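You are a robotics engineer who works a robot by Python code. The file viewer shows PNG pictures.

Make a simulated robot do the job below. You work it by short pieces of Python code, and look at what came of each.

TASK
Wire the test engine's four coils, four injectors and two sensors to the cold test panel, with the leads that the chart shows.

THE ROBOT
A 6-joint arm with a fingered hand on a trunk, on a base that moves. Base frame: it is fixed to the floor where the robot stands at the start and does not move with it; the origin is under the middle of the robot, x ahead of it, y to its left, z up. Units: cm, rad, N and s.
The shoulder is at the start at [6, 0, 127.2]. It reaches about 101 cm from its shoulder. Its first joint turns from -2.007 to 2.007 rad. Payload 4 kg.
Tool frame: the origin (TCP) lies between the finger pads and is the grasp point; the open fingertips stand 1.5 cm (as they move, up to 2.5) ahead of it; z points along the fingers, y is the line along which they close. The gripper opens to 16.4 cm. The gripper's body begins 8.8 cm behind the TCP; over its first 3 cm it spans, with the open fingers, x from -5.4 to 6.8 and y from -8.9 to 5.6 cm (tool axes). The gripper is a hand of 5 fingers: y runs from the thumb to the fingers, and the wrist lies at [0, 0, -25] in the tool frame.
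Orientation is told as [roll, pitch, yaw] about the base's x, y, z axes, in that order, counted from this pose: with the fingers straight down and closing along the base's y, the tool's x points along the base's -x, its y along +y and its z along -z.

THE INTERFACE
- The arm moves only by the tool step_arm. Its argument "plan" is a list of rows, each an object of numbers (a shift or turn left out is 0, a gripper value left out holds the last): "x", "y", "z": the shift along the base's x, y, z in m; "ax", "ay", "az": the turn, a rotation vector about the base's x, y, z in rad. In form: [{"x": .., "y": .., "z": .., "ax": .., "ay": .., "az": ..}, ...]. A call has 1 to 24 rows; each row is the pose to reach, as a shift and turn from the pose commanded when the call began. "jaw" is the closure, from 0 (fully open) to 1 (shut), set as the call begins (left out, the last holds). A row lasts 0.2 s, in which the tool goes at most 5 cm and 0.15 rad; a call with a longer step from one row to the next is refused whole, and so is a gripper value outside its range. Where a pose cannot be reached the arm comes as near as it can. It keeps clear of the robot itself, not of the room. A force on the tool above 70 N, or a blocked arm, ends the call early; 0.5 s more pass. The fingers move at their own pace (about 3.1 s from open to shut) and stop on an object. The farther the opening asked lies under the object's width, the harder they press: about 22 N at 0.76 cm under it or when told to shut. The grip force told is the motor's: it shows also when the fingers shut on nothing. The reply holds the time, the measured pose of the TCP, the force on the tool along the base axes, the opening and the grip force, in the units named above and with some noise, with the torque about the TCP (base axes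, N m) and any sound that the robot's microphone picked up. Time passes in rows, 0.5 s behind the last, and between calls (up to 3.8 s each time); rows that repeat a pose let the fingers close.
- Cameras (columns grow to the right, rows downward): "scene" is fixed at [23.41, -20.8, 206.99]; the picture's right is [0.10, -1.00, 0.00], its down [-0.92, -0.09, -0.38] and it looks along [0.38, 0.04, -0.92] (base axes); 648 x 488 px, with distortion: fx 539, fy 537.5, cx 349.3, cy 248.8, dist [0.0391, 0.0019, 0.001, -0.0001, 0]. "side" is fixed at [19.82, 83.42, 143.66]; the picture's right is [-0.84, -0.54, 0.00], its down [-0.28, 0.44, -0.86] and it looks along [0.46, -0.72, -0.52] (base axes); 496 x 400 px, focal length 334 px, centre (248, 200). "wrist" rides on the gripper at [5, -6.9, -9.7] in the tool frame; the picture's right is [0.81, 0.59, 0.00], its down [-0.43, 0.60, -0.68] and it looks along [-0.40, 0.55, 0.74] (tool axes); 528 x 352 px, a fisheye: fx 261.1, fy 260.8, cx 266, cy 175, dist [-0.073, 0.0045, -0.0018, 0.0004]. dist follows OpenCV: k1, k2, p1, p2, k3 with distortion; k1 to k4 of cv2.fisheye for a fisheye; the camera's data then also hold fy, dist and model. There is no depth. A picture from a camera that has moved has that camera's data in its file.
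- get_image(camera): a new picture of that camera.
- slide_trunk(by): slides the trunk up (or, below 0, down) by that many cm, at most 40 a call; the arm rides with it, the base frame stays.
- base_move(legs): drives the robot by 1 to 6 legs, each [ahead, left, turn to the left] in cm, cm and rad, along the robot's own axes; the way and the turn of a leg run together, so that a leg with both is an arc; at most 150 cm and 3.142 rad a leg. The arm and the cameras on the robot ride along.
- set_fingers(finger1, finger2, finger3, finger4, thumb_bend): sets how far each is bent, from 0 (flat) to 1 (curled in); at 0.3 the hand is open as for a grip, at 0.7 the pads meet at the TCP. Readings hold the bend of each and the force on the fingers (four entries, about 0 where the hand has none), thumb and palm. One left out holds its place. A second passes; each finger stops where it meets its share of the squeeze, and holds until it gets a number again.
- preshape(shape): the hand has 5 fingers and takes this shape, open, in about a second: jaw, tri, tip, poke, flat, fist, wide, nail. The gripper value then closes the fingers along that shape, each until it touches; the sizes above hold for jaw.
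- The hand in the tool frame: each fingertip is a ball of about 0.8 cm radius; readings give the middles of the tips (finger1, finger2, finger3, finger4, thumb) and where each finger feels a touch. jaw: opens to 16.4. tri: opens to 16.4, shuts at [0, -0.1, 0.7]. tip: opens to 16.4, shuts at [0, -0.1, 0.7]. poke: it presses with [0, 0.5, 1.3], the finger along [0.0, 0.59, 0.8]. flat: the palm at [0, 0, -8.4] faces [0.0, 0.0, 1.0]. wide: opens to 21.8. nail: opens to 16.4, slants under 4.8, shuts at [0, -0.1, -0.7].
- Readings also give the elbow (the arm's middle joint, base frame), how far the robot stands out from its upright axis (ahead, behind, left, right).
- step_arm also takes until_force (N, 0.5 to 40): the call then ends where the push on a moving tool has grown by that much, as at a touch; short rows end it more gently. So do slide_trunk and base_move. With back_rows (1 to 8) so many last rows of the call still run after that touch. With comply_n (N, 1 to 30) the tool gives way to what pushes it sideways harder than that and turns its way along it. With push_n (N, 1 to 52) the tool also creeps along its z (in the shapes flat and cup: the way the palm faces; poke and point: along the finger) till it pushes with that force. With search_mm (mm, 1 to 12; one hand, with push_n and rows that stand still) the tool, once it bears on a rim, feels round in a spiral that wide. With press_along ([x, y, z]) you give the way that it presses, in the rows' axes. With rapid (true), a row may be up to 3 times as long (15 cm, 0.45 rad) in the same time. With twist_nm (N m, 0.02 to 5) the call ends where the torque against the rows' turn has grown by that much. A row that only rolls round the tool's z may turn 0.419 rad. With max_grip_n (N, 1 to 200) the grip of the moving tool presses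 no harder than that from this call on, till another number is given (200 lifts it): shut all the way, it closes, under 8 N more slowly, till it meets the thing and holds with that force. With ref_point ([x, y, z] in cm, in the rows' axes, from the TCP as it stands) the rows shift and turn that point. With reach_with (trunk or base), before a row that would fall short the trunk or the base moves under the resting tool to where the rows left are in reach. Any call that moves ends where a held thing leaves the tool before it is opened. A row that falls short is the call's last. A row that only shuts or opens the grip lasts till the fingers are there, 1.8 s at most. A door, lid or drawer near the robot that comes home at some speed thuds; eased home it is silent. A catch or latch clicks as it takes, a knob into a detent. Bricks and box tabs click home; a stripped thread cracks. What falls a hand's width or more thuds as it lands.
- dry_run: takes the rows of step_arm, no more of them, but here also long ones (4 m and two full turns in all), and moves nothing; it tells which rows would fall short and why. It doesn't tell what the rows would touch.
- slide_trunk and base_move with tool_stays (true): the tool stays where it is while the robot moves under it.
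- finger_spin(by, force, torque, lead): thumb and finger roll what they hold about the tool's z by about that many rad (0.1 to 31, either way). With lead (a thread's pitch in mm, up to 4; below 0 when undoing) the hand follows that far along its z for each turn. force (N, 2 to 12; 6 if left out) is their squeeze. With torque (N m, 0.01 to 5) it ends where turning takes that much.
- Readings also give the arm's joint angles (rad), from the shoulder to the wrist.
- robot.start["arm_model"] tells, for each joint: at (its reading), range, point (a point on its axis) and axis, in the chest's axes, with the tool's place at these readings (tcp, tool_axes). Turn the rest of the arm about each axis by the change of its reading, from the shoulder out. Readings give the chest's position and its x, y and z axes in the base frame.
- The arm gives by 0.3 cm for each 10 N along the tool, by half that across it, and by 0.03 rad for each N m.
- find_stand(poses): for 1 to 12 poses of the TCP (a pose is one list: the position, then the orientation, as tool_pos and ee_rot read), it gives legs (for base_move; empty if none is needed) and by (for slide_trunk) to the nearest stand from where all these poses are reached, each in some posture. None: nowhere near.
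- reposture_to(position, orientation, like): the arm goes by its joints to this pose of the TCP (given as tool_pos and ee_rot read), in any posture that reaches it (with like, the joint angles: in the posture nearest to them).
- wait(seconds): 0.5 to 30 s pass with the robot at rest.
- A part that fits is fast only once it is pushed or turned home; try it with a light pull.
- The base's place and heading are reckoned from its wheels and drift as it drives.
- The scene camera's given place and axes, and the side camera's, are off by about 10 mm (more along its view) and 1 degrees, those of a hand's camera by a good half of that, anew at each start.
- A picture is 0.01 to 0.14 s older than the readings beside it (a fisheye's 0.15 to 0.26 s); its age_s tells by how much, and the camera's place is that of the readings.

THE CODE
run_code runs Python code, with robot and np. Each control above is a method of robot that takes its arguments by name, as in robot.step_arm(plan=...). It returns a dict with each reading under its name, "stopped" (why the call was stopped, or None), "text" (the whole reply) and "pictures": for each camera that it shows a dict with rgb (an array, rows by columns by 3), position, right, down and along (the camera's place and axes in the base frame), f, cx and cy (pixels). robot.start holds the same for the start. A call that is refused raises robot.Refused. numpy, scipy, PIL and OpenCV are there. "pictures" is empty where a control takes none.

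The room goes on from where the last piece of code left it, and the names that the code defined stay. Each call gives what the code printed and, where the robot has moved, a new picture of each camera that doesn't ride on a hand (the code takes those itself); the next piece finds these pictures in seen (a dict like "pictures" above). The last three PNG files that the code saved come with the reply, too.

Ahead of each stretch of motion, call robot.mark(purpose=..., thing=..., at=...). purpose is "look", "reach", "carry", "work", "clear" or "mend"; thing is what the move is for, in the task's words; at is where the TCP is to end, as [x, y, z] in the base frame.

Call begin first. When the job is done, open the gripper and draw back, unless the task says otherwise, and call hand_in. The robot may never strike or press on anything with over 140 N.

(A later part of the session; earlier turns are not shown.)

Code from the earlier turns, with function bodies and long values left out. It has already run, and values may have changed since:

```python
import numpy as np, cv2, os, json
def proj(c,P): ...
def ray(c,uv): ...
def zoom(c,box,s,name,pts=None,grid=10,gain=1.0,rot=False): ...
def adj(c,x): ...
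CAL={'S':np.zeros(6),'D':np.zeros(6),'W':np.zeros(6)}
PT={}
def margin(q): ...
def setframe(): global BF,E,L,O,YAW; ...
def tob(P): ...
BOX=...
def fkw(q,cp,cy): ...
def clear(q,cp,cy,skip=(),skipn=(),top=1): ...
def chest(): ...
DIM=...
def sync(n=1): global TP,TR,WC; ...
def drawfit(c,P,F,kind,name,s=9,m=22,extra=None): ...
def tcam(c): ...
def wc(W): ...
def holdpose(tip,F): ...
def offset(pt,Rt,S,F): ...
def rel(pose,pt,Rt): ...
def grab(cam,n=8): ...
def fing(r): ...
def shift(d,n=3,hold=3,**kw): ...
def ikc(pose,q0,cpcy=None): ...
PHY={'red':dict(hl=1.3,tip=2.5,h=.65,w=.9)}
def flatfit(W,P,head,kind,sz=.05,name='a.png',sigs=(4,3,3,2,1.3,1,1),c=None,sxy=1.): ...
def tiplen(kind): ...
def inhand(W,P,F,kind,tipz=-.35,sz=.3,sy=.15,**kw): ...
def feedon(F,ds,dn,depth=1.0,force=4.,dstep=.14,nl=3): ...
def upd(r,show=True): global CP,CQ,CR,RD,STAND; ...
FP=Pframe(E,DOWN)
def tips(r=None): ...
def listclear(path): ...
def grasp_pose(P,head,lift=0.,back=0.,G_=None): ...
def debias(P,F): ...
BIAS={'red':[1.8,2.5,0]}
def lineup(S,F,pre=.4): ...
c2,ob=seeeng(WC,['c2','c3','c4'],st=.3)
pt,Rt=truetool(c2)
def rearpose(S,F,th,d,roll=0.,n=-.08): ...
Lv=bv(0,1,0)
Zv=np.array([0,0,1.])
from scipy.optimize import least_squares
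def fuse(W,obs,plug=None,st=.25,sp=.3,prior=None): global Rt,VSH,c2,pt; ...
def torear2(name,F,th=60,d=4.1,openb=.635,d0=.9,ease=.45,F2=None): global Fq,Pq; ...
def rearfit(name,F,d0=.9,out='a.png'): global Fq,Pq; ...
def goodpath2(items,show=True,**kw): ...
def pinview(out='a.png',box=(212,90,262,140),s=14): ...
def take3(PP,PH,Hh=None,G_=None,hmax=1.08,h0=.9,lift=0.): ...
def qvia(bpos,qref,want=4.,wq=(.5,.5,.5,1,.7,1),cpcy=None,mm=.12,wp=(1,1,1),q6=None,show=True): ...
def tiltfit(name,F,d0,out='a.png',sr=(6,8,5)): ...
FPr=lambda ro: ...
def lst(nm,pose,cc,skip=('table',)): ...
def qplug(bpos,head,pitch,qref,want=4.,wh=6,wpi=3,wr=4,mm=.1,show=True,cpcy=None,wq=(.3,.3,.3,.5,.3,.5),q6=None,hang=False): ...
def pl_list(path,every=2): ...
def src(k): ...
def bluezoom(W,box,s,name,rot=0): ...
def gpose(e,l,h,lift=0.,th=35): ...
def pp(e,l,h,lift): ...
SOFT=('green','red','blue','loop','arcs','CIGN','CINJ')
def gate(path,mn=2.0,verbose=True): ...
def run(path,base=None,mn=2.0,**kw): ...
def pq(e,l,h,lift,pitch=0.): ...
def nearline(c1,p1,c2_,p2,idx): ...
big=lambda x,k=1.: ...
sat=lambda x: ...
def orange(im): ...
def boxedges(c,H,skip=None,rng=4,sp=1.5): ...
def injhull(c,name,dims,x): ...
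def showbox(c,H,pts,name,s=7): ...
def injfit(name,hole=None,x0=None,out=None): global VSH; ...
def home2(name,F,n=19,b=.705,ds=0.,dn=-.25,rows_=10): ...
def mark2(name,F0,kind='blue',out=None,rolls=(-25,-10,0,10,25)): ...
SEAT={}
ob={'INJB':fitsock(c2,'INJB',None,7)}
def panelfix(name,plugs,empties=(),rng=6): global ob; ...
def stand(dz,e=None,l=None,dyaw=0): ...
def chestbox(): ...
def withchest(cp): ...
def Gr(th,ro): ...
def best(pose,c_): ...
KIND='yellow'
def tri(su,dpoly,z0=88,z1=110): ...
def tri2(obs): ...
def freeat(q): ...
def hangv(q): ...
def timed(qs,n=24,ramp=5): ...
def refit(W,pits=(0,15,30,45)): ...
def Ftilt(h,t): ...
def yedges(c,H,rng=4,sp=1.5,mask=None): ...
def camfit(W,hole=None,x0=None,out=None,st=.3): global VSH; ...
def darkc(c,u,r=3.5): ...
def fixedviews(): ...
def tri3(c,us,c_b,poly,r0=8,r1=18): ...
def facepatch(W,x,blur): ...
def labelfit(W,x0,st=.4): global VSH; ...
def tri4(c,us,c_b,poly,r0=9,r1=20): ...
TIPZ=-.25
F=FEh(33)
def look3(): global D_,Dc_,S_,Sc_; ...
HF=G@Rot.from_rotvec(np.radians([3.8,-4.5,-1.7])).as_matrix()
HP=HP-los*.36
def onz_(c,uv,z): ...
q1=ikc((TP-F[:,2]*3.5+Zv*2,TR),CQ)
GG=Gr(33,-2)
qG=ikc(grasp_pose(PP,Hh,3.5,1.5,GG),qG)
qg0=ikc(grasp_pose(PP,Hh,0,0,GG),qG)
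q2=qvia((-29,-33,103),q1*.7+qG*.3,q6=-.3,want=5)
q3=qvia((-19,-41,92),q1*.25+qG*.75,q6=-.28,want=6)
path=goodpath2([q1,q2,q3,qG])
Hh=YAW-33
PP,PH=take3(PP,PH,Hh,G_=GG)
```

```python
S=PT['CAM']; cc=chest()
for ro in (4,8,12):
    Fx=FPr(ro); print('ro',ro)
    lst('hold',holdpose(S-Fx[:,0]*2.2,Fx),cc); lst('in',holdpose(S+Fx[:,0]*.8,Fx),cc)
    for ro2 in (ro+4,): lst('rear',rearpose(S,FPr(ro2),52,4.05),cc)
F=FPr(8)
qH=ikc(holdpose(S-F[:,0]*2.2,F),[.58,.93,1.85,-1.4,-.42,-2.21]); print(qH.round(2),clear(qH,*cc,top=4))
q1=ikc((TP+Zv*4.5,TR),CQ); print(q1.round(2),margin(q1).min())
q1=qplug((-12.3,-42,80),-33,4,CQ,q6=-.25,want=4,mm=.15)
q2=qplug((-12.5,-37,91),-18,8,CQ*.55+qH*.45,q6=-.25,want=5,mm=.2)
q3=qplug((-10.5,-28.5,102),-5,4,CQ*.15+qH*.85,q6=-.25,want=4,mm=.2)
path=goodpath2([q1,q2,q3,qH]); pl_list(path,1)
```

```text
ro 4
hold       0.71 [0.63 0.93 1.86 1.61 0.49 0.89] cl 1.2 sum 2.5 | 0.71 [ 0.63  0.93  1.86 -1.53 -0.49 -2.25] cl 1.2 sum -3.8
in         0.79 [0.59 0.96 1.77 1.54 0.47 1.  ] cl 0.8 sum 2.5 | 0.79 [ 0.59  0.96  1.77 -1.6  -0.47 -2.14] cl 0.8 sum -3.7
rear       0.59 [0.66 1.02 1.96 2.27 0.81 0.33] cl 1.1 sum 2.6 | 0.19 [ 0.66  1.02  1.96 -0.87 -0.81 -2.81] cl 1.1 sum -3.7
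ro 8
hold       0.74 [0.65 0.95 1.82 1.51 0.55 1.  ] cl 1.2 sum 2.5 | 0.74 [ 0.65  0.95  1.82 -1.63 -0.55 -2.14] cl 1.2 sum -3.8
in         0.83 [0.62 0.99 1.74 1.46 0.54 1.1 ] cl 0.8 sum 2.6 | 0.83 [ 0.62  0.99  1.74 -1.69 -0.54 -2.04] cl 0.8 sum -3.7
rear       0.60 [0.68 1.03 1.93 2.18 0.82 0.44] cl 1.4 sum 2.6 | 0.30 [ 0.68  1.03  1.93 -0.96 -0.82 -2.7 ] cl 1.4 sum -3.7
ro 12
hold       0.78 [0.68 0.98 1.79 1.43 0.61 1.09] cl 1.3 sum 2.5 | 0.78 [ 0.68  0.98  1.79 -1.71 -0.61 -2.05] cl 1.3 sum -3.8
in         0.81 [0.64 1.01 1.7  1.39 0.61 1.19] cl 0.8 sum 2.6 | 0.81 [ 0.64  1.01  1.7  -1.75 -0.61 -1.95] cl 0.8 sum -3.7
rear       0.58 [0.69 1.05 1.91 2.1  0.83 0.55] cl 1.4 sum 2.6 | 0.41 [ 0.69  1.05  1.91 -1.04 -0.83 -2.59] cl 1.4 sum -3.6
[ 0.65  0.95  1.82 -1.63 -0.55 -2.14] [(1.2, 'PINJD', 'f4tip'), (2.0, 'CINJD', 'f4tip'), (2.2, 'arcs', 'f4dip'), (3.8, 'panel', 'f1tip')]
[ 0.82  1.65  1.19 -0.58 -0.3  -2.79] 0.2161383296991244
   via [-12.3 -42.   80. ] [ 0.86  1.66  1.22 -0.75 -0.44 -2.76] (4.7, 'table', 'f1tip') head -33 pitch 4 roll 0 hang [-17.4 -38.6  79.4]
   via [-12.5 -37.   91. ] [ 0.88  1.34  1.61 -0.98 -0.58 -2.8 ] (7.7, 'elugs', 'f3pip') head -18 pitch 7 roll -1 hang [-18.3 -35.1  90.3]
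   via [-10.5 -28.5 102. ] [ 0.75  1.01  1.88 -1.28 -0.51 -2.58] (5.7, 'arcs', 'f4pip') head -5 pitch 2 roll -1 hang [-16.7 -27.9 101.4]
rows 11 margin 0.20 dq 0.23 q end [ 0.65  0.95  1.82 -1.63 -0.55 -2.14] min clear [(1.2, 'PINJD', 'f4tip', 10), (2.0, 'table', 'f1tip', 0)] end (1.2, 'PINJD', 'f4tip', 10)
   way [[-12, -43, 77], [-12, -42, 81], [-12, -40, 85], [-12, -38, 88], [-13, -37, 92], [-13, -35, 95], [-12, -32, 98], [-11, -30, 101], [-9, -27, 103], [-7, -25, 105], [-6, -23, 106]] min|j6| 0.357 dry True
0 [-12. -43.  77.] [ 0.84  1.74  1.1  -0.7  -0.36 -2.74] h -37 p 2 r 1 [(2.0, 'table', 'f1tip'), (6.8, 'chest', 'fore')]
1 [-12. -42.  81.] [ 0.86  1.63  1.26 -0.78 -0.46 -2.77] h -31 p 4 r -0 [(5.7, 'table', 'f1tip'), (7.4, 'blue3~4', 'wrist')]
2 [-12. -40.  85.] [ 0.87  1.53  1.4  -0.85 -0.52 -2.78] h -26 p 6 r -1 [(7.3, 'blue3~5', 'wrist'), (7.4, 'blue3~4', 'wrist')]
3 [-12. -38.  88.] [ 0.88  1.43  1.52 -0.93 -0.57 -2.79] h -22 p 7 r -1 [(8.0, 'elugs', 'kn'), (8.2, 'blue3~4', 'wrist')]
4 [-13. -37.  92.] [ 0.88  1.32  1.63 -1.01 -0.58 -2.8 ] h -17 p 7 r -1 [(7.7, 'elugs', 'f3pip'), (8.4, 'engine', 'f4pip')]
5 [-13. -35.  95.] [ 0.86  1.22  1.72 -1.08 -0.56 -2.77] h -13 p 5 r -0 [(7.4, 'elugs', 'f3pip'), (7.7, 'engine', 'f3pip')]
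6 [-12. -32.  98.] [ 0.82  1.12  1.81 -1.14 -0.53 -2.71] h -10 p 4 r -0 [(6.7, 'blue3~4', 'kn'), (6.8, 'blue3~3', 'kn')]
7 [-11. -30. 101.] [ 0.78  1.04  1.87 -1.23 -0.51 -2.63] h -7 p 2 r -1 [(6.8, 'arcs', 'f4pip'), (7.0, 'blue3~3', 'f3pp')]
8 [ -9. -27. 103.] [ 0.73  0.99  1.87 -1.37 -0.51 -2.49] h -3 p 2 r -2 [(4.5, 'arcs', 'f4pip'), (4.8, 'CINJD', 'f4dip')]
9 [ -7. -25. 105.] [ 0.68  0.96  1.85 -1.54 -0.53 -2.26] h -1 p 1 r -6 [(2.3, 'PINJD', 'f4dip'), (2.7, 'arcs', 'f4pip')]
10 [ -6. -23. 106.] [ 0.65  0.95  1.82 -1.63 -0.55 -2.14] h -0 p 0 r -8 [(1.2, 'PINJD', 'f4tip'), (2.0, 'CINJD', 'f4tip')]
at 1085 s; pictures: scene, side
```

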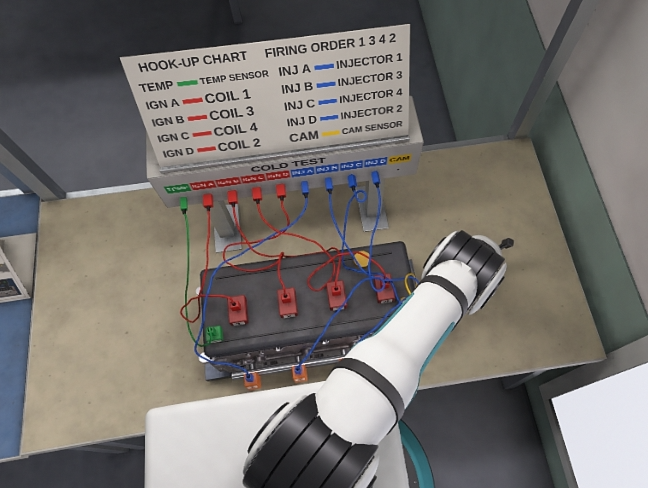

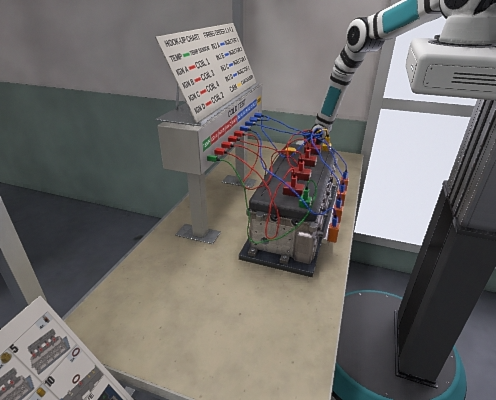

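```python
robot.mark(purpose='carry',thing='yellow lead: plug to CAM socket of the panel',at=path[-1][0].round(1).tolist())
r=run(path+[path[-1]]); fing(r); sync(10)
HPf,HFf=inhand(WC,HP,HF,KIND,tipz=TIPZ,sz=.12,sr=(4,6,5))[:2]; HP,HF=debias(HPf,HFf)
drawfit(tcam(WC),HPf,HFf,KIND,'a.png',8)
zoom(WC,(0,0,528,352),2,'b.png',grid=50)
```

```text
gate (2.5, (4.5, 'panel', 'cam'), 10)
t=1087.4 q [ 0.66  0.95  1.84 -1.63 -0.55 -2.15] stop:  ['touch: [[0.75, -0.22, 0.28], -, -, [-0.68, -0.13, 0.37], -]', 'stops so far: 1']
   err [-0.32 -0.21 -0.06] [ 0.02  0.12 -0.12] bench [ -6.36 -23.41 105.46]
   bend 0.69 0.69 f1 [ 1.23 -0.26  0.73] f4 [-1.29 -0.16  0.68] forces [7.0, 0.0, 0.0, 7.0, 0.0, 0.0] F bench [ 0.3  0.2 -1.3]
in hand: shift [ 0.16  0.1  -0.04] roll,pitch,yaw [-4.8  1.2  5.2] sd [0.01, 0.04, 0.07, 1.02, 1.25, 0.75] cost 36 co [-0.36, 0.0] tips [[-0.37, 1.17, 0.02], [-0.7, -1.32, -0.18]]
at 1087 s; pictures: scene, side, a.png, b.png
```

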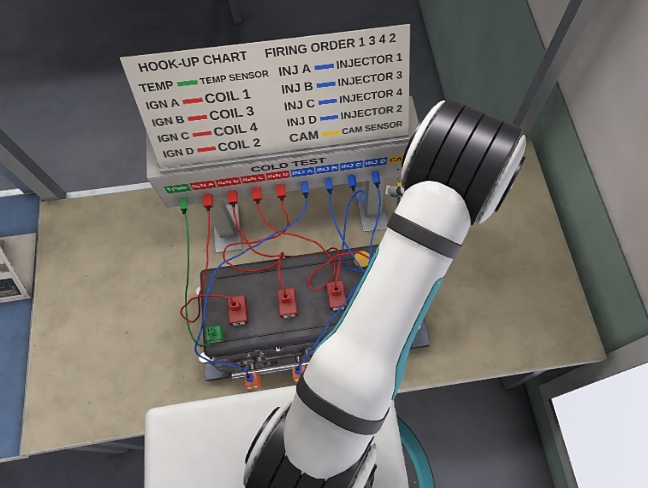

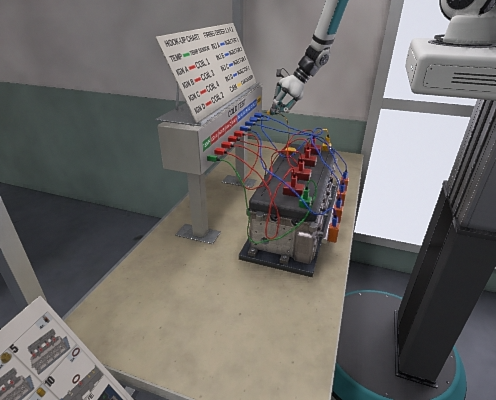

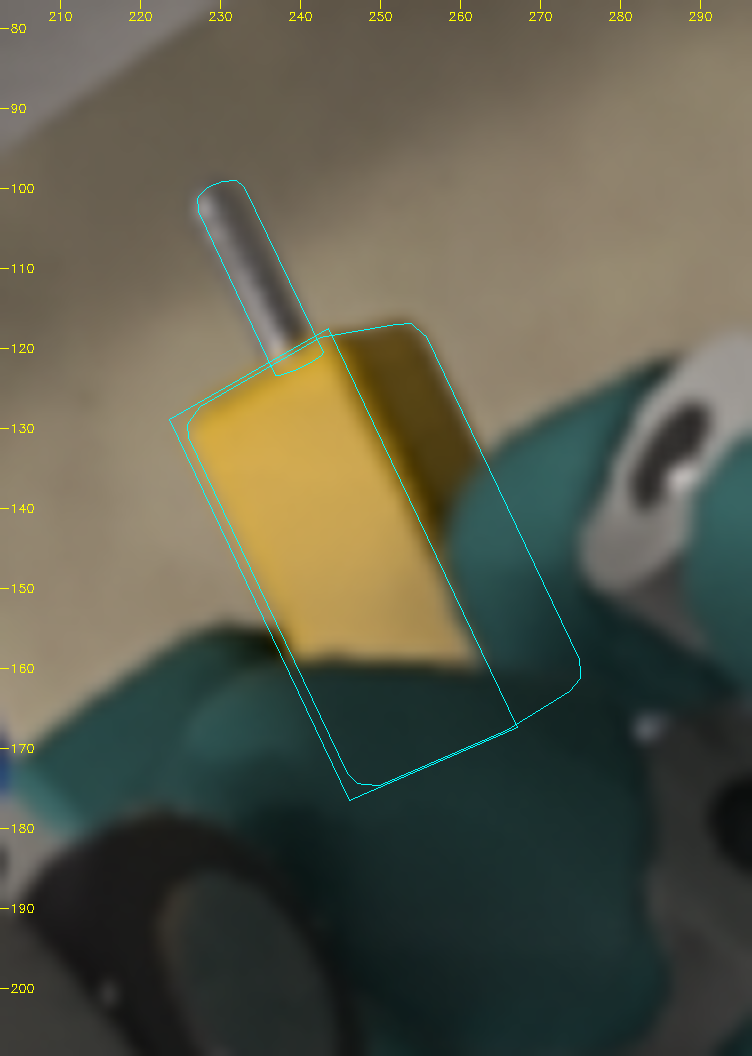

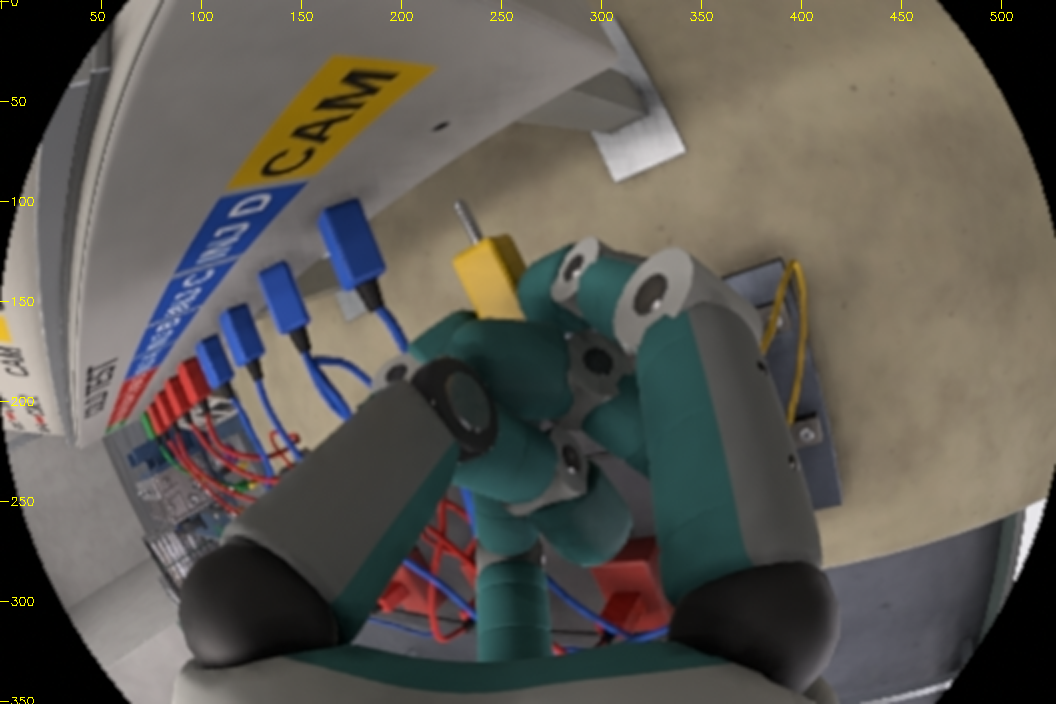

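```python
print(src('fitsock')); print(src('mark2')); print(BIAS, SEAT.keys(), DIM['yellow'], PHY['yellow'], DIM['blue'],PHY['blue'])
VSH=np.array([.3,.12,-.05])
fuse(WC,{},st=.1); print(proj(c2,PT['CAM']),proj(c2,PT['INJD']))
zoom(WC,(195,45,255,125),12,'a.png',gain=1.3,grid=5)
```

```text
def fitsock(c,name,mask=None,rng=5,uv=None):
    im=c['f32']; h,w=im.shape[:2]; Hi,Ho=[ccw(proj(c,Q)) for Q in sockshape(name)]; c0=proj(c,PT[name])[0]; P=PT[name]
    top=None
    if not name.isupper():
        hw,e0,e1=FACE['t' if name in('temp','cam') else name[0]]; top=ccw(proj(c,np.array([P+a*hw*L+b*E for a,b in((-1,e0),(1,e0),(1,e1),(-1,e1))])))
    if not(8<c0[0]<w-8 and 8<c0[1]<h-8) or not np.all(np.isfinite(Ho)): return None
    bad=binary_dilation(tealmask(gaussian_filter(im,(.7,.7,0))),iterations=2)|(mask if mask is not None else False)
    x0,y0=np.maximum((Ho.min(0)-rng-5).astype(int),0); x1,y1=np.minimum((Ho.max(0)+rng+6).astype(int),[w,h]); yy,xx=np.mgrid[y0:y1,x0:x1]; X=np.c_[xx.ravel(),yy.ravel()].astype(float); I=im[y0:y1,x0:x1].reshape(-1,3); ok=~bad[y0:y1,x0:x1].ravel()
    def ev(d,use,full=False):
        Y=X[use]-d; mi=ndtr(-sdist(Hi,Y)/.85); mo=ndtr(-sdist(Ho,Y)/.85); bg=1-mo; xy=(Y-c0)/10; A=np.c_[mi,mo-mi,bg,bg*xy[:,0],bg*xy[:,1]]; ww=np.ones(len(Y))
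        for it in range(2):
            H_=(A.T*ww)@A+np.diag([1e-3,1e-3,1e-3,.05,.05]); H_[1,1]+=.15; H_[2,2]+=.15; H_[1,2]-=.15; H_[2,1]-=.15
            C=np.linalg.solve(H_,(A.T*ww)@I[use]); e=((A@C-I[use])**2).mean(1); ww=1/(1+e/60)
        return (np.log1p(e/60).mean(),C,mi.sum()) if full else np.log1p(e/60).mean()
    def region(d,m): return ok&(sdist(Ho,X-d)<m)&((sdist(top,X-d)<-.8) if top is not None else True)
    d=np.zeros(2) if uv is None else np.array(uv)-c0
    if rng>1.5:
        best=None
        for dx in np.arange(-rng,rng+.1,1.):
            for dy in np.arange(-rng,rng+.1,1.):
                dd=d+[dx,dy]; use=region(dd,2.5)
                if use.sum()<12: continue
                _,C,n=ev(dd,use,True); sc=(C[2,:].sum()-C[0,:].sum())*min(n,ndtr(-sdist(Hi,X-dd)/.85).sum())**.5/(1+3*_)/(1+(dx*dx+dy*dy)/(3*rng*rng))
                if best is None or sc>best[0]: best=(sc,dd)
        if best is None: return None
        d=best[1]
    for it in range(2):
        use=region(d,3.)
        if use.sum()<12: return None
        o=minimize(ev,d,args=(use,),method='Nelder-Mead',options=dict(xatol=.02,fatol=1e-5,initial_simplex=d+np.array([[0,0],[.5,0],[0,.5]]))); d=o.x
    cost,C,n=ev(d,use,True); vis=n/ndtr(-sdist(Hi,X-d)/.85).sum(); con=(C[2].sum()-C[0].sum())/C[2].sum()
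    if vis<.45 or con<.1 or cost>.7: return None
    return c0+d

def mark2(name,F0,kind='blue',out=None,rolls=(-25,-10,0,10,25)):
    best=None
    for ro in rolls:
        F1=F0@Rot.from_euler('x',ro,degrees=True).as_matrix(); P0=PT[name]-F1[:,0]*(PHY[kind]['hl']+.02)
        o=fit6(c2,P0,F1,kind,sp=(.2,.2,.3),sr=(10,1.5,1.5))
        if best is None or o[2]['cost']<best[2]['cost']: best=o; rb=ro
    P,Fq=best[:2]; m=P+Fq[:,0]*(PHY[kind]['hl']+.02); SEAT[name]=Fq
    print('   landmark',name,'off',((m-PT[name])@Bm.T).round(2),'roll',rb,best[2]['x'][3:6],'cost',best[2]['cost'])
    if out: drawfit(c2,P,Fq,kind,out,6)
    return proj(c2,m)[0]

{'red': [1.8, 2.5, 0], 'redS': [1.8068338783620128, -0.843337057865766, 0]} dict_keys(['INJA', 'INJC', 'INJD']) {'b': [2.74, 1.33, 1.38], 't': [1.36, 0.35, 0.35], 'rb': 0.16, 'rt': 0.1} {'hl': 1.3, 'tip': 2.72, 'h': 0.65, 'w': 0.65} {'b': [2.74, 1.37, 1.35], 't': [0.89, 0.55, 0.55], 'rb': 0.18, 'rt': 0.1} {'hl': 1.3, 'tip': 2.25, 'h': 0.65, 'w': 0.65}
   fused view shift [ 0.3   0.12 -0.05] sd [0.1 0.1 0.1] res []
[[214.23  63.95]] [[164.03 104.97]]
at 1087 s; pictures: a.png
```

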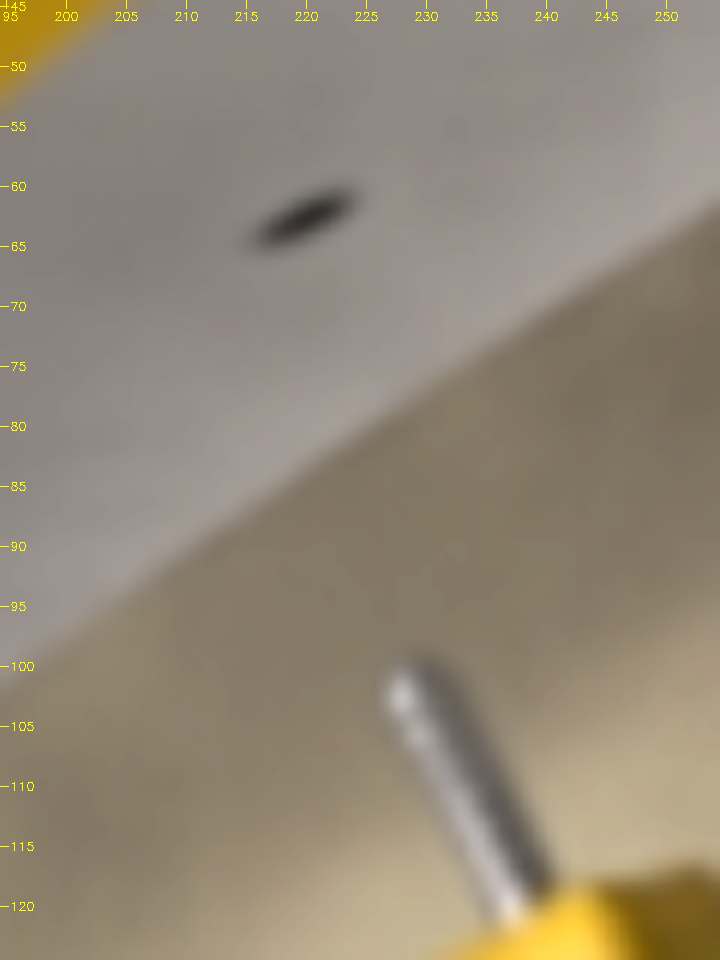

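```python
fuse(WC,{'CAM':np.array([220.,62.5])},st=.3)
for i in range(2): panelfix('CAM',['INJD','INJC'])
print(ob)
o,a=offset(pt,Rt,S,F)
def pfix(ob,sz=.1,sxy=.6,pr=np.array([.3,.12,-.08])):
    c=wc(WC); B=np.array([E,Lv,Zv])
    def res(x):
        c_=dict(c,position=np.array(c['position'])+x@B)
        return np.concatenate([(x-pr)/[sxy,sxy,sz]]+[(proj(c_,PT[k])[0]-uv)/(.3 if k=='CAM' else .7) for k,uv in ob.items()])
    o=least_squares(res,pr); print('   shift',o.x.round(2),'sd',np.sqrt(np.diag(np.linalg.inv(o.jac.T@o.jac))).round(2),'res',o.fun[3:].round(1)); return o.x
pfix(ob); pfix(ob,sz=1)
print(ray(c2,ob['CAM'])@np.array([E,Lv,Zv]).T, tob(c2['position']))
print([ (k,tob(PT[k]).round(2).tolist()) for k in PT if k.isupper()])
```

```text
fused view shift [0.35 0.37 0.15] sd [0.11 0.16 0.23] res [-0.1  0. ]
   fused view shift [0.35 0.37 0.15] sd [0.1 0.1 0.1] res []
   fused view shift [0.37 0.36 0.15] sd [0.09 0.13 0.19] res [ 0. -0.]
   landmark INJD off [-0.07 -0.07  0.12] roll 0 [1.84, 0.31, 0.23] cost 22
   landmark INJC off [-0.07 -0.05  0.13] roll 0 [-1.07, -0.57, 0.17] cost 35
   fused view shift [ 0.45  0.48 -0.02] sd [0.02 0.04 0.05] res [ 0.1  0.4 -0.3 -0.3  0.1 -0.2]
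   fused view shift [ 0.45  0.48 -0.02] sd [0.1 0.1 0.1] res []
   fused view shift [ 0.45  0.48 -0.03] sd [0.09 0.13 0.19] res [0. 0.]
   landmark INJD off [-0.    0.02 -0.02] roll 0 [-0.15, 0.09, 0.14] cost 21
   landmark INJC off [-0.01 -0.07  0.03] roll 0 [0.06, -0.24, 0.2] cost 38
   fused view shift [ 0.44  0.47 -0.01] sd [0.02 0.04 0.05] res [ 0.1  0.2 -0.  -0.4 -0.1  0.2]
{'CAM': array([219.92,  62.82]), 'INJD': array([167.83, 104.48]), 'INJC': array([135.86, 133.99])}
tip from socket (along,side,down) [-2.12 -0.45  0.17] angles [-1.1 -0.7 -2.4]
   shift [ 0.45  0.49 -0.04] sd [0.03 0.05 0.07] res [ 0.1 -0.  -0.2 -0.1 -0.2  0.2]
   shift [ 0.44  0.46 -0.01] sd [0.04 0.07 0.09] res [-0.   0.1 -0.  -0.2 -0.   0. ]
[[ 0.35  0.53 -0.77]] [ -4.97 -30.73 116.11]
[('CAM', [-0.0, -23.15, 105.0]), ('IGNA', [0.0, 18.0, 105.0]), ('IGNB', [0.0, 12.86, 105.01]), ('IGNC', [-0.0, 7.71, 105.01]), ('IGND', [-0.0, 2.57, 105.0]), ('INJA', [-0.0, -2.57, 105.01]), ('INJB', [-0.0, -7.72, 105.0]), ('INJC', [-0.0, -12.86, 105.01]), ('INJD', [-0.0, -18.0, 105.0]), ('TEMP', [-0.0, 23.15, 105.0])]
at 1087 s; pictures: none, as the robot has not moved
```

```python
robot.mark(purpose='carry',thing='yellow lead: plug into CAM socket of the panel',at=rel(holdpose(S+F[:,0]*.8,F),pt,Rt)[0].round(1).tolist())
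r=lineup(S,F,.5); sync(10)
HPf,HFf=inhand(WC,HP,HF,KIND,tipz=TIPZ,sz=.12,sr=(3,3,4))[:2]; HP,HF=debias(HPf,HFf)
panelfix('CAM',['INJD','INJC']); o,a=offset(pt,Rt,S,F)
pinview('a.png',(205,80,260,135),14)
tipw=pt+Rt@(HP+HF[:,0]*tiplen(KIND)); print(proj(c2,tipw),proj(c2,S),proj(c2,tipw-F[:,0]*o[0]))
```

```text
gate (2.3, (4.3, 'panel', 'cam'), 3)
t=1088.4 q [ 0.64  0.96  1.79 -1.61 -0.54 -2.09] stop:  ['touch: [[0.7, -0.18, 0.45], -, -, [-0.74, -0.16, 0.48], -]', 'stops so far: 1']
   err [ 0.41  0.3  -0.15] [-0.15 -0.07 -0.08] bench [ -4.29 -23.53 105.39]
   bend 0.69 0.69 f1 [ 1.23 -0.26  0.73] f4 [-1.29 -0.16  0.68] forces [7.2, 0.0, 0.0, 7.0, 0.0, 0.0] F bench [ 0.5 -0.8 -0.8]
in hand: shift [ 0.15  0.09 -0.02] roll,pitch,yaw [-5.4  1.1  4.7] sd [0.02, 0.04, 0.07, 1.02, 1.38, 0.83] cost 38 co [-0.24, 0.0] tips [[-0.37, 1.18, 0.01], [-0.68, -1.32, -0.21]]
   fused view shift [ 0.44  0.47 -0.01] sd [0.1 0.1 0.1] res []
   fused view shift [ 0.16  0.51 -0.07] sd [0.07 0.14 0.2 ] res [0.  0.1]
   landmark INJD off [ 0.05  0.17 -0.18] roll 0 [0.56, -0.35, -0.09] cost 32
   landmark INJC off [ 0.02 -0.17  0.02] roll 0 [1.52, -0.33, 0.39] cost 43
   fused view shift [0.11 0.41 0.07] sd [0.02 0.05 0.05] res [-0.3 -0.1  0.4 -0.8 -0.   1.1]
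tip from socket (along,side,down) [-0.37 -0.16  0.11] angles [-0.8 -0.  -0.4]
[[229.36 100.44]] [[227.7   93.26]] [[226.62  94.65]]
at 1088 s; pictures: scene, side, a.png
```

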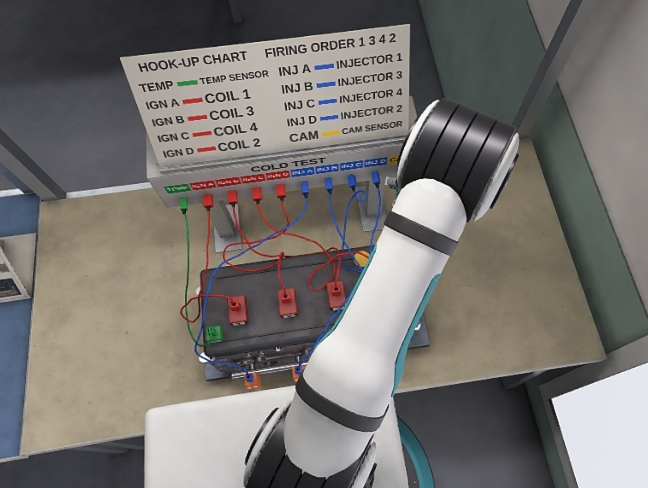

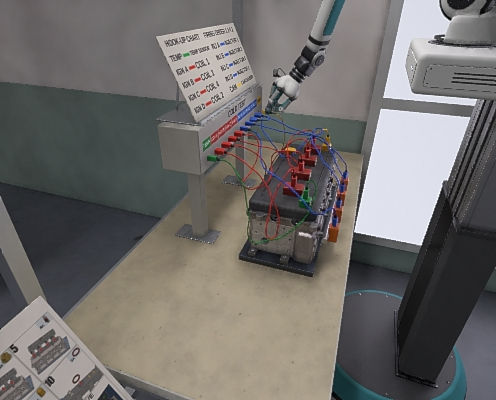

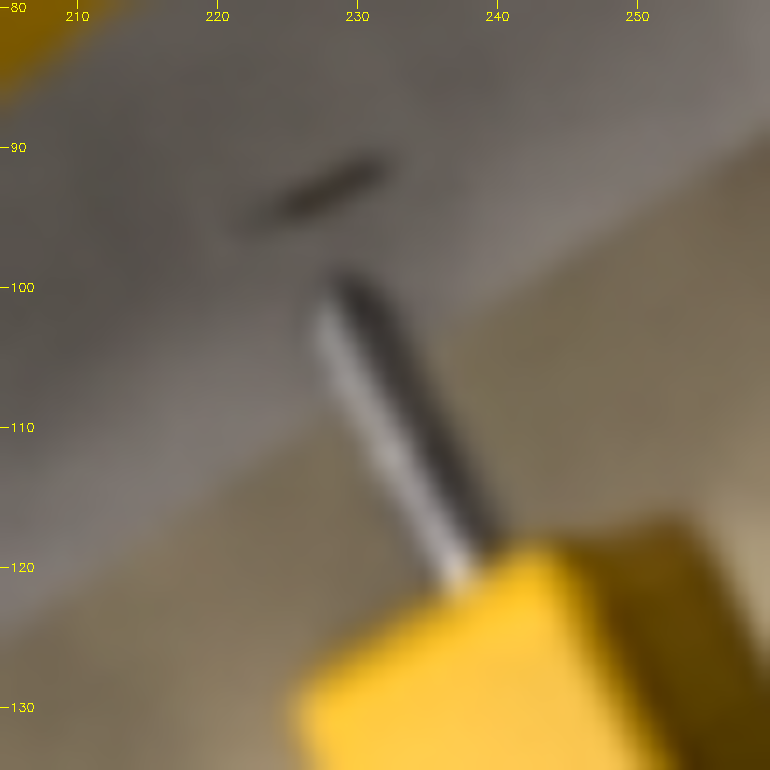

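```python
panelfix('CAM',['INJD','INJC']); o,a=offset(pt,Rt,S,F)
pfix(ob,pr=np.array([.2,.45,-.05]))
D_=grab('side',24); Dc_=adj(D_,CAL['D'])
Pw=pt+Rt@HP; Fw=Rt@HF
print(proj(Dc_,Pw),proj(Dc_,S),proj(Dc_,PT['INJD']),proj(Dc_,pt+Rt@tips()[1]))
zoom(D_,(245,100,285,130),24,'a.png',grid=5,gain=1.2)
drawfit(Dc_,Pw,Fw,KIND,'b.png',24,10)
```

```text
fused view shift [0.11 0.41 0.07] sd [0.1 0.1 0.1] res []
   fused view shift [0.12 0.41 0.07] sd [0.07 0.14 0.2 ] res [-0. -0.]
   landmark INJD off [ 0.01  0.1  -0.06] roll 0 [0.22, -0.06, -0.2] cost 32
   landmark INJC off [-0.01 -0.18  0.1 ] roll 0 [-0.32, 0.01, 0.17] cost 43
   fused view shift [0.12 0.41 0.08] sd [0.02 0.05 0.05] res [-0.3  0.1  0.4 -0.9 -0.1  0.9]
tip from socket (along,side,down) [-0.37 -0.15  0.11] angles [-0.8 -0.  -0.4]
   shift [0.14 0.46 0.01] sd [0.03 0.06 0.07] res [ 0.1 -0.1 -0.1 -0.2 -0.4  0.7]
[[265.71 111.62]] [[258.2  110.44]] [[254.03 114.28]] [[266.52 111.79]]
at 1088 s; pictures: a.png, b.png
```

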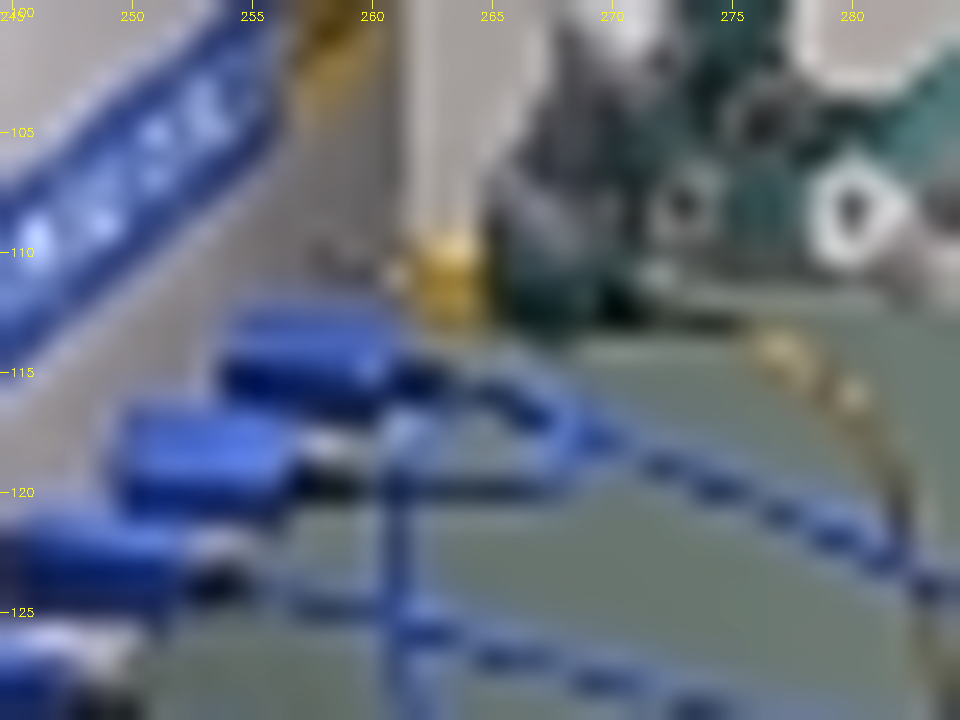

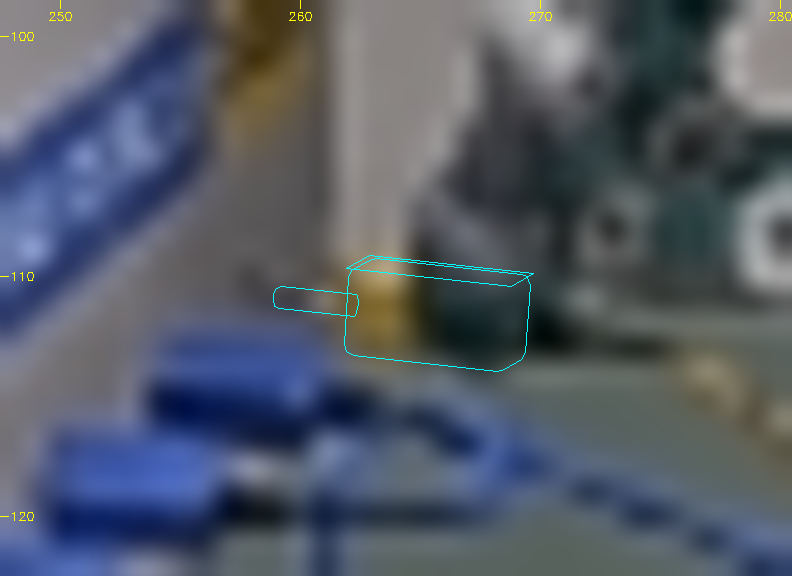

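```python
r=feedon(F,.14,-.11,1.55,4.5,dstep=.13,nl=2); sync(10)
HPf,HFf=inhand(WC,HP,HF,KIND,tipz=TIPZ,sz=.12,sr=(3,3,4))[:2]
fuse(WC,{},st=.1); ob={k:mark2(k,SEAT.get(k,FP),rolls=(0,)) for k in ('INJD','INJC')}; fuse(WC,ob,st=.15)
o,a=offset(pt,Rt,S,F)
pinview('a.png',(205,85,260,140),14)
```

```text
t=1091.0 q [ 0.63  0.98  1.76 -1.63 -0.54 -2.06] stop: stopped in row 10: the force on the tool changed by as much as was asked; t ['touch: [[0.64, -0.03, 0.48], -, -, [-0.7, 0.01, 0.27], -]', 'stops so far: 1']
   bend 0.7 0.7 f1 [1.2  0.01 0.71] f4 [-1.28  0.02  0.69] forces [8.2, 0.0, 0.1, 8.1, 0.0, 0.0] F bench [-0.4 -0.2 -0.9]
   moved [ 0.92  0.26 -0.31]
in hand: shift [-0.02  0.05  0.05] roll,pitch,yaw [-5.2  1.1  3.6] sd [0.01, 0.04, 0.08, 1.03, 1.27, 0.82] cost 43 co [-0.15, 0.0] tips [[-0.45, 1.18, 0.07], [-0.62, -1.28, -0.16]]
   fused view shift [0.12 0.41 0.08] sd [0.1 0.1 0.1] res []
   landmark INJD off [-0.08  0.43 -0.22] roll 0 [2.09, -0.06, 0.83] cost 27
   landmark INJC off [-0.18  0.03  0.09] roll 0 [-0.38, -0.59, -0.02] cost 46
   fused view shift [0.27 0.33 0.01] sd [0.02 0.1  0.07] res [ 0.3  0.3 -0.3 -0.5]
tip from socket (along,side,down) [ 0.71  0.2  -0.15] angles [-0.9  0.1 -0.4]
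at 1091 s; pictures: scene, side, a.png
```

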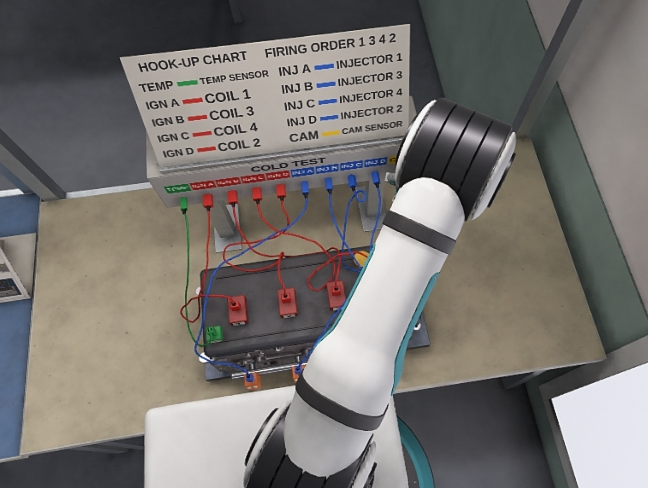

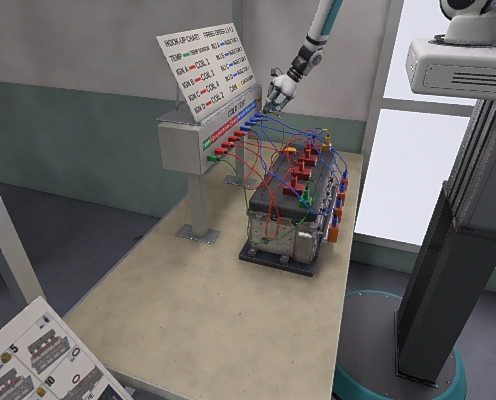

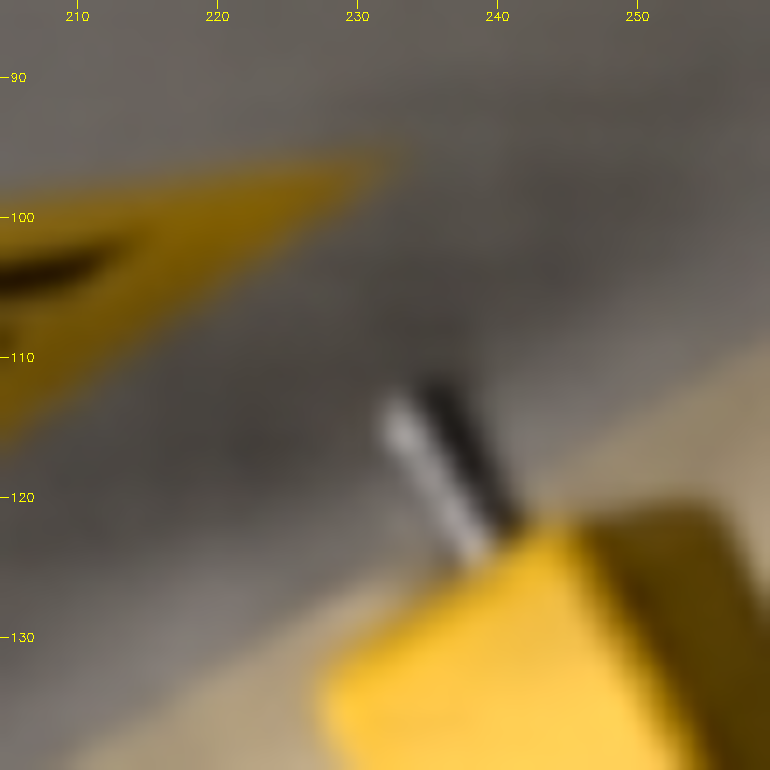

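```python
robot.mark(purpose='work',thing='plug in CAM socket: push to the detent',at=(TP+F[:,0]*.5).round(1).tolist())
r=shift(F@[.5,-.03,.03]); sync(10)
print((np.array(r['mean force'])@F).round(1))
fuse(WC,{},st=.1); ob={k:mark2(k,SEAT.get(k,FP),rolls=(0,)) for k in ('INJD','INJC')}; fuse(WC,ob,st=.15)
x_,back,tipc=tiltfit('CAM',F,.8,'b.png')
pinview('a.png',(205,85,260,140),14)
```

```text
t=1092.3 q [ 0.62  0.98  1.75 -1.64 -0.54 -2.04] stop:  ['touch: [[0.73, 0.1, 0.34], -, -, [-0.72, 0.07, 0.3], -]', 'stops so far: 1']
   bend 0.7 0.7 f1 [1.23 0.1  0.6 ] f4 [-1.34  0.08  0.59] forces [8.3, 0.1, 0.0, 8.2, 0.1, 0.0] F bench [-6.1 -0.7  0.7]
   bench [ -2.96 -23.6  105.49]
[-6.1  0.6 -0.8]
   fused view shift [0.27 0.33 0.01] sd [0.1 0.1 0.1] res []
   landmark INJD off [ 0.19  0.49 -0.34] roll 0 [1.04, 0.25, 0.25] cost 39
   landmark INJC off [ 0.09  0.23 -0.1 ] roll 0 [0.2, -0.42, -0.34] cost 37
   fused view shift [ 0.18  0.3  -0.02] sd [0.02 0.1  0.07] res [ 0.7  0.8 -0.8 -0.9]
   depth 0.71 off [0.05 0.01] angles [-0.7  2.2  0.3] sd [0.01 0.02 0.03 1.   1.31 0.85] cost 44 back [-3.31  0.03  0.14] tips mid [-2.53 -0.03  0.06]
at 1092 s; pictures: scene, side, b.png, a.png
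```

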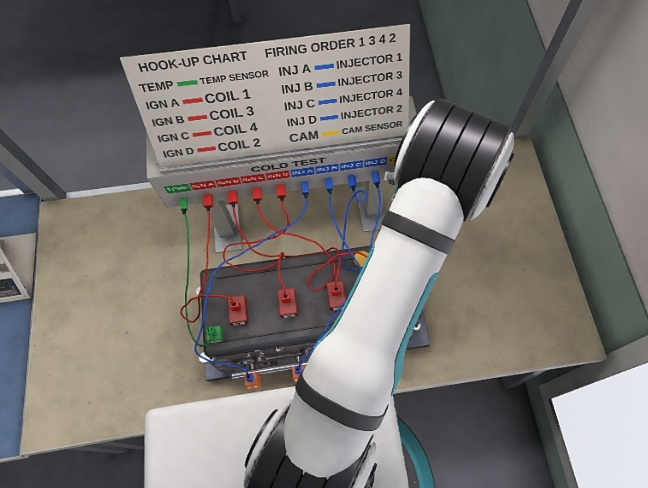

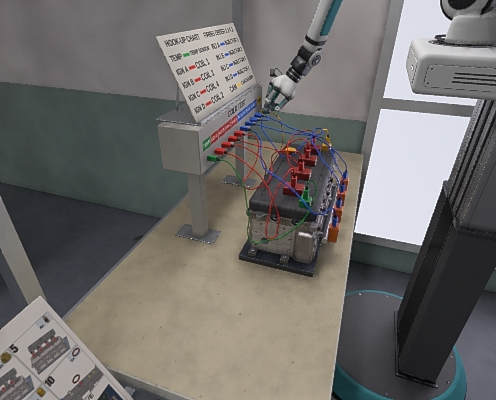

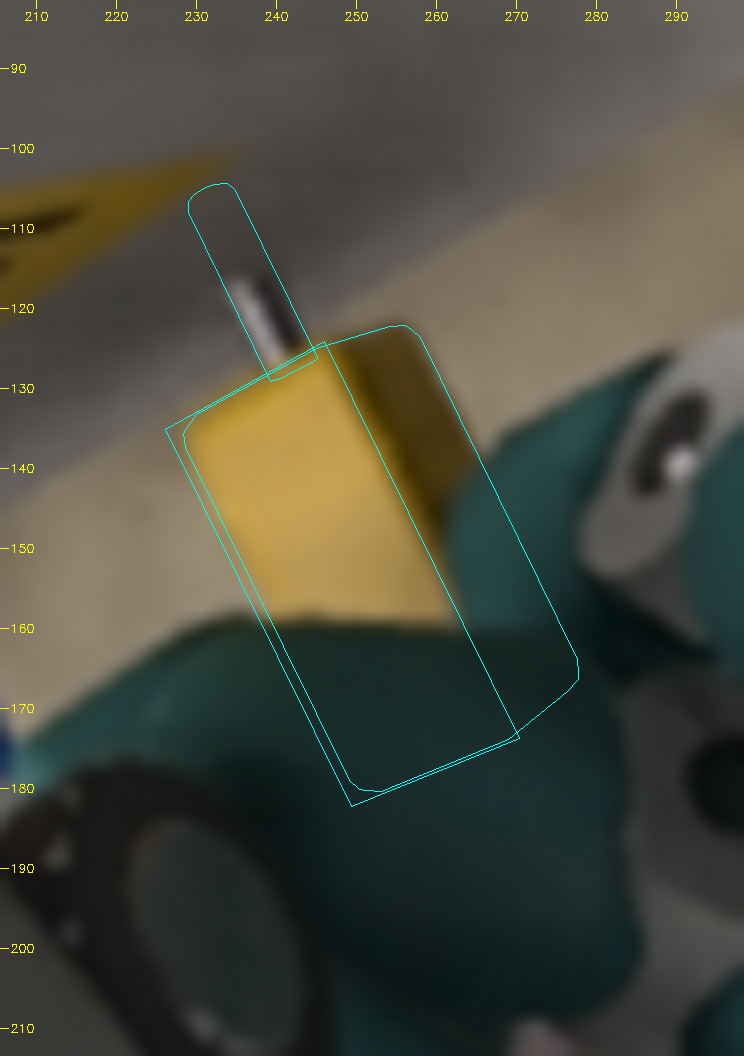

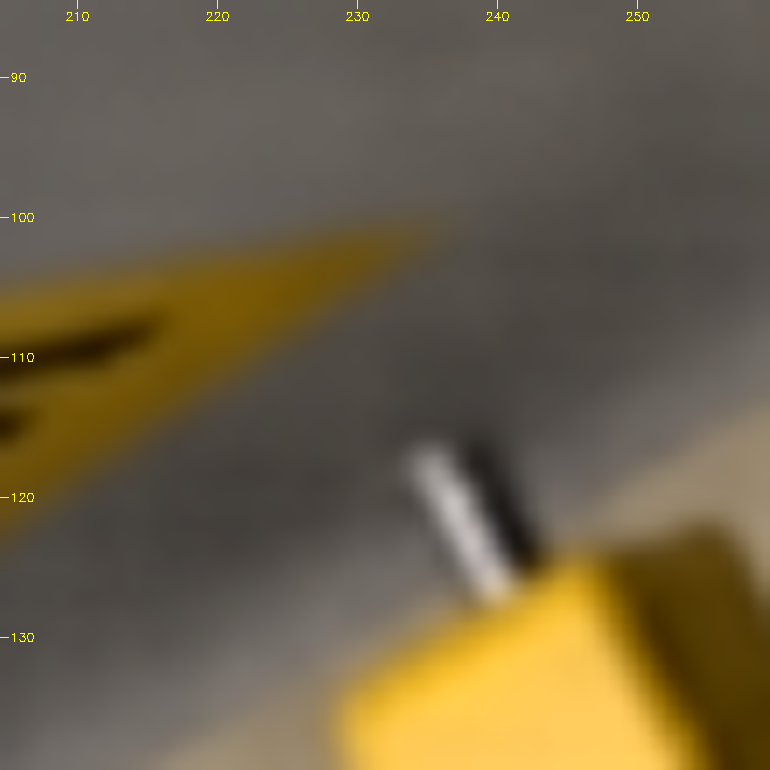

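```python
F2=FPr(10)
r=torear2('CAM',F,th=52,d=4.15,openb=.645,d0=.7,ease=.3,F2=F2)
fuse(WC,{},st=.1); ob={k:mark2(k,SEAT.get(k,FP),rolls=(0,)) for k in ('INJD','INJC')}; fuse(WC,ob,st=.2)
v=rearfit('CAM',F,.65,'a.png')
x_,back,tipc=tiltfit('CAM',F,.65,'b.png',sr=(15,8,5))
zoom(WC,(130,60,330,200),5,'c.png',gain=1.3)
```

```text
t=1092.8 q [ 0.63  0.98  1.76 -1.63 -0.54 -2.05] stop:  ['touch: [[0.68, 0.0, 0.4], -, -, [-0.7, -0.08, 0.28], -]', 'stops so far: 1']
   bend 0.7 0.7 f1 [1.25 0.   0.6 ] f4 [-1.3   0.    0.64] forces [8.5, 0.1, 0.0, 8.4, 0.1, 0.1] F bench [-1.6 -0.   0.9]
   bench [ -3.13 -23.63 105.5 ]
t=1093.8 q [ 0.63  0.98  1.76 -1.63 -0.54 -2.05] stop:  ['stops so far: 1']
   bend 0.64 0.64 f1 [ 2.03 -0.61  0.86] f4 [-1.91 -0.54  0.97] forces [0.0, 0.0, 0.0, 0.0, 0.0, 0.1] F bench [-0.3  0.  -0.2]
   fused view shift [ 0.18  0.3  -0.02] sd [0.1 0.1 0.1] res []
rows 3 margin 0.25 dq 0.31 q end [ 0.68  1.03  1.94 -0.93 -0.81 -2.75] min clear [(1.5, 'PINJD', 'f4dip', 2), (1.6, 'PINJD', 'f4tip', 0)] end (1.5, 'PINJD', 'f4dip', 2)
   gate (3.0, (5.0, 'panel', 'cam'), 0)
t=1094.8 q [ 0.68  1.02  1.96 -0.94 -0.81 -2.75] stop:  ['stops so far: 1']
   err [ 0.04 -0.1   0.12] [-0.04  0.3   0.1 ] bench [ -5.34 -23.61 105.49]
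   bend 0.64 0.64 f1 [ 2.03 -0.61  0.86] f4 [-1.91 -0.54  0.97] forces [0.0, 0.0, 0.1, 0.0, 0.0, 0.0] F bench [ 0.2  0.  -0.3]
   fused view shift [ 0.18  0.3  -0.02] sd [0.1 0.1 0.1] res []
   landmark INJD off [ 0.03 -0.07  0.01] roll 0 [-3.91, 1.04, 1.18] cost 15
   landmark INJC off [ 0.01 -0.15  0.06] roll 0 [-1.35, 0.9, 1.35] cost 23
   fused view shift [ 0.13  0.36 -0.03] sd [0.06 0.1  0.08] res [-0.3 -0.2  0.4  0.2]
   fused view shift [ 0.13  0.36 -0.03] sd [0.1 0.1 0.1] res []
   plug from nominal [-0.06  0.12  0.05] angles [-0.06, 2.96, -0.96] cost 32 closed tips from the plug's back [-0.83 -0.11 -0.22]
   depth 0.66 off [0.05 0.  ] angles [ 0.5  4.5 -0.2] sd [0.02 0.01 0.02 0.72 0.58 0.32] cost 32 back [-3.35  0.06  0.27] tips mid [-4.13  0.1  -0.35]
at 1095 s; pictures: scene, side, a.png, b.png, c.png
```

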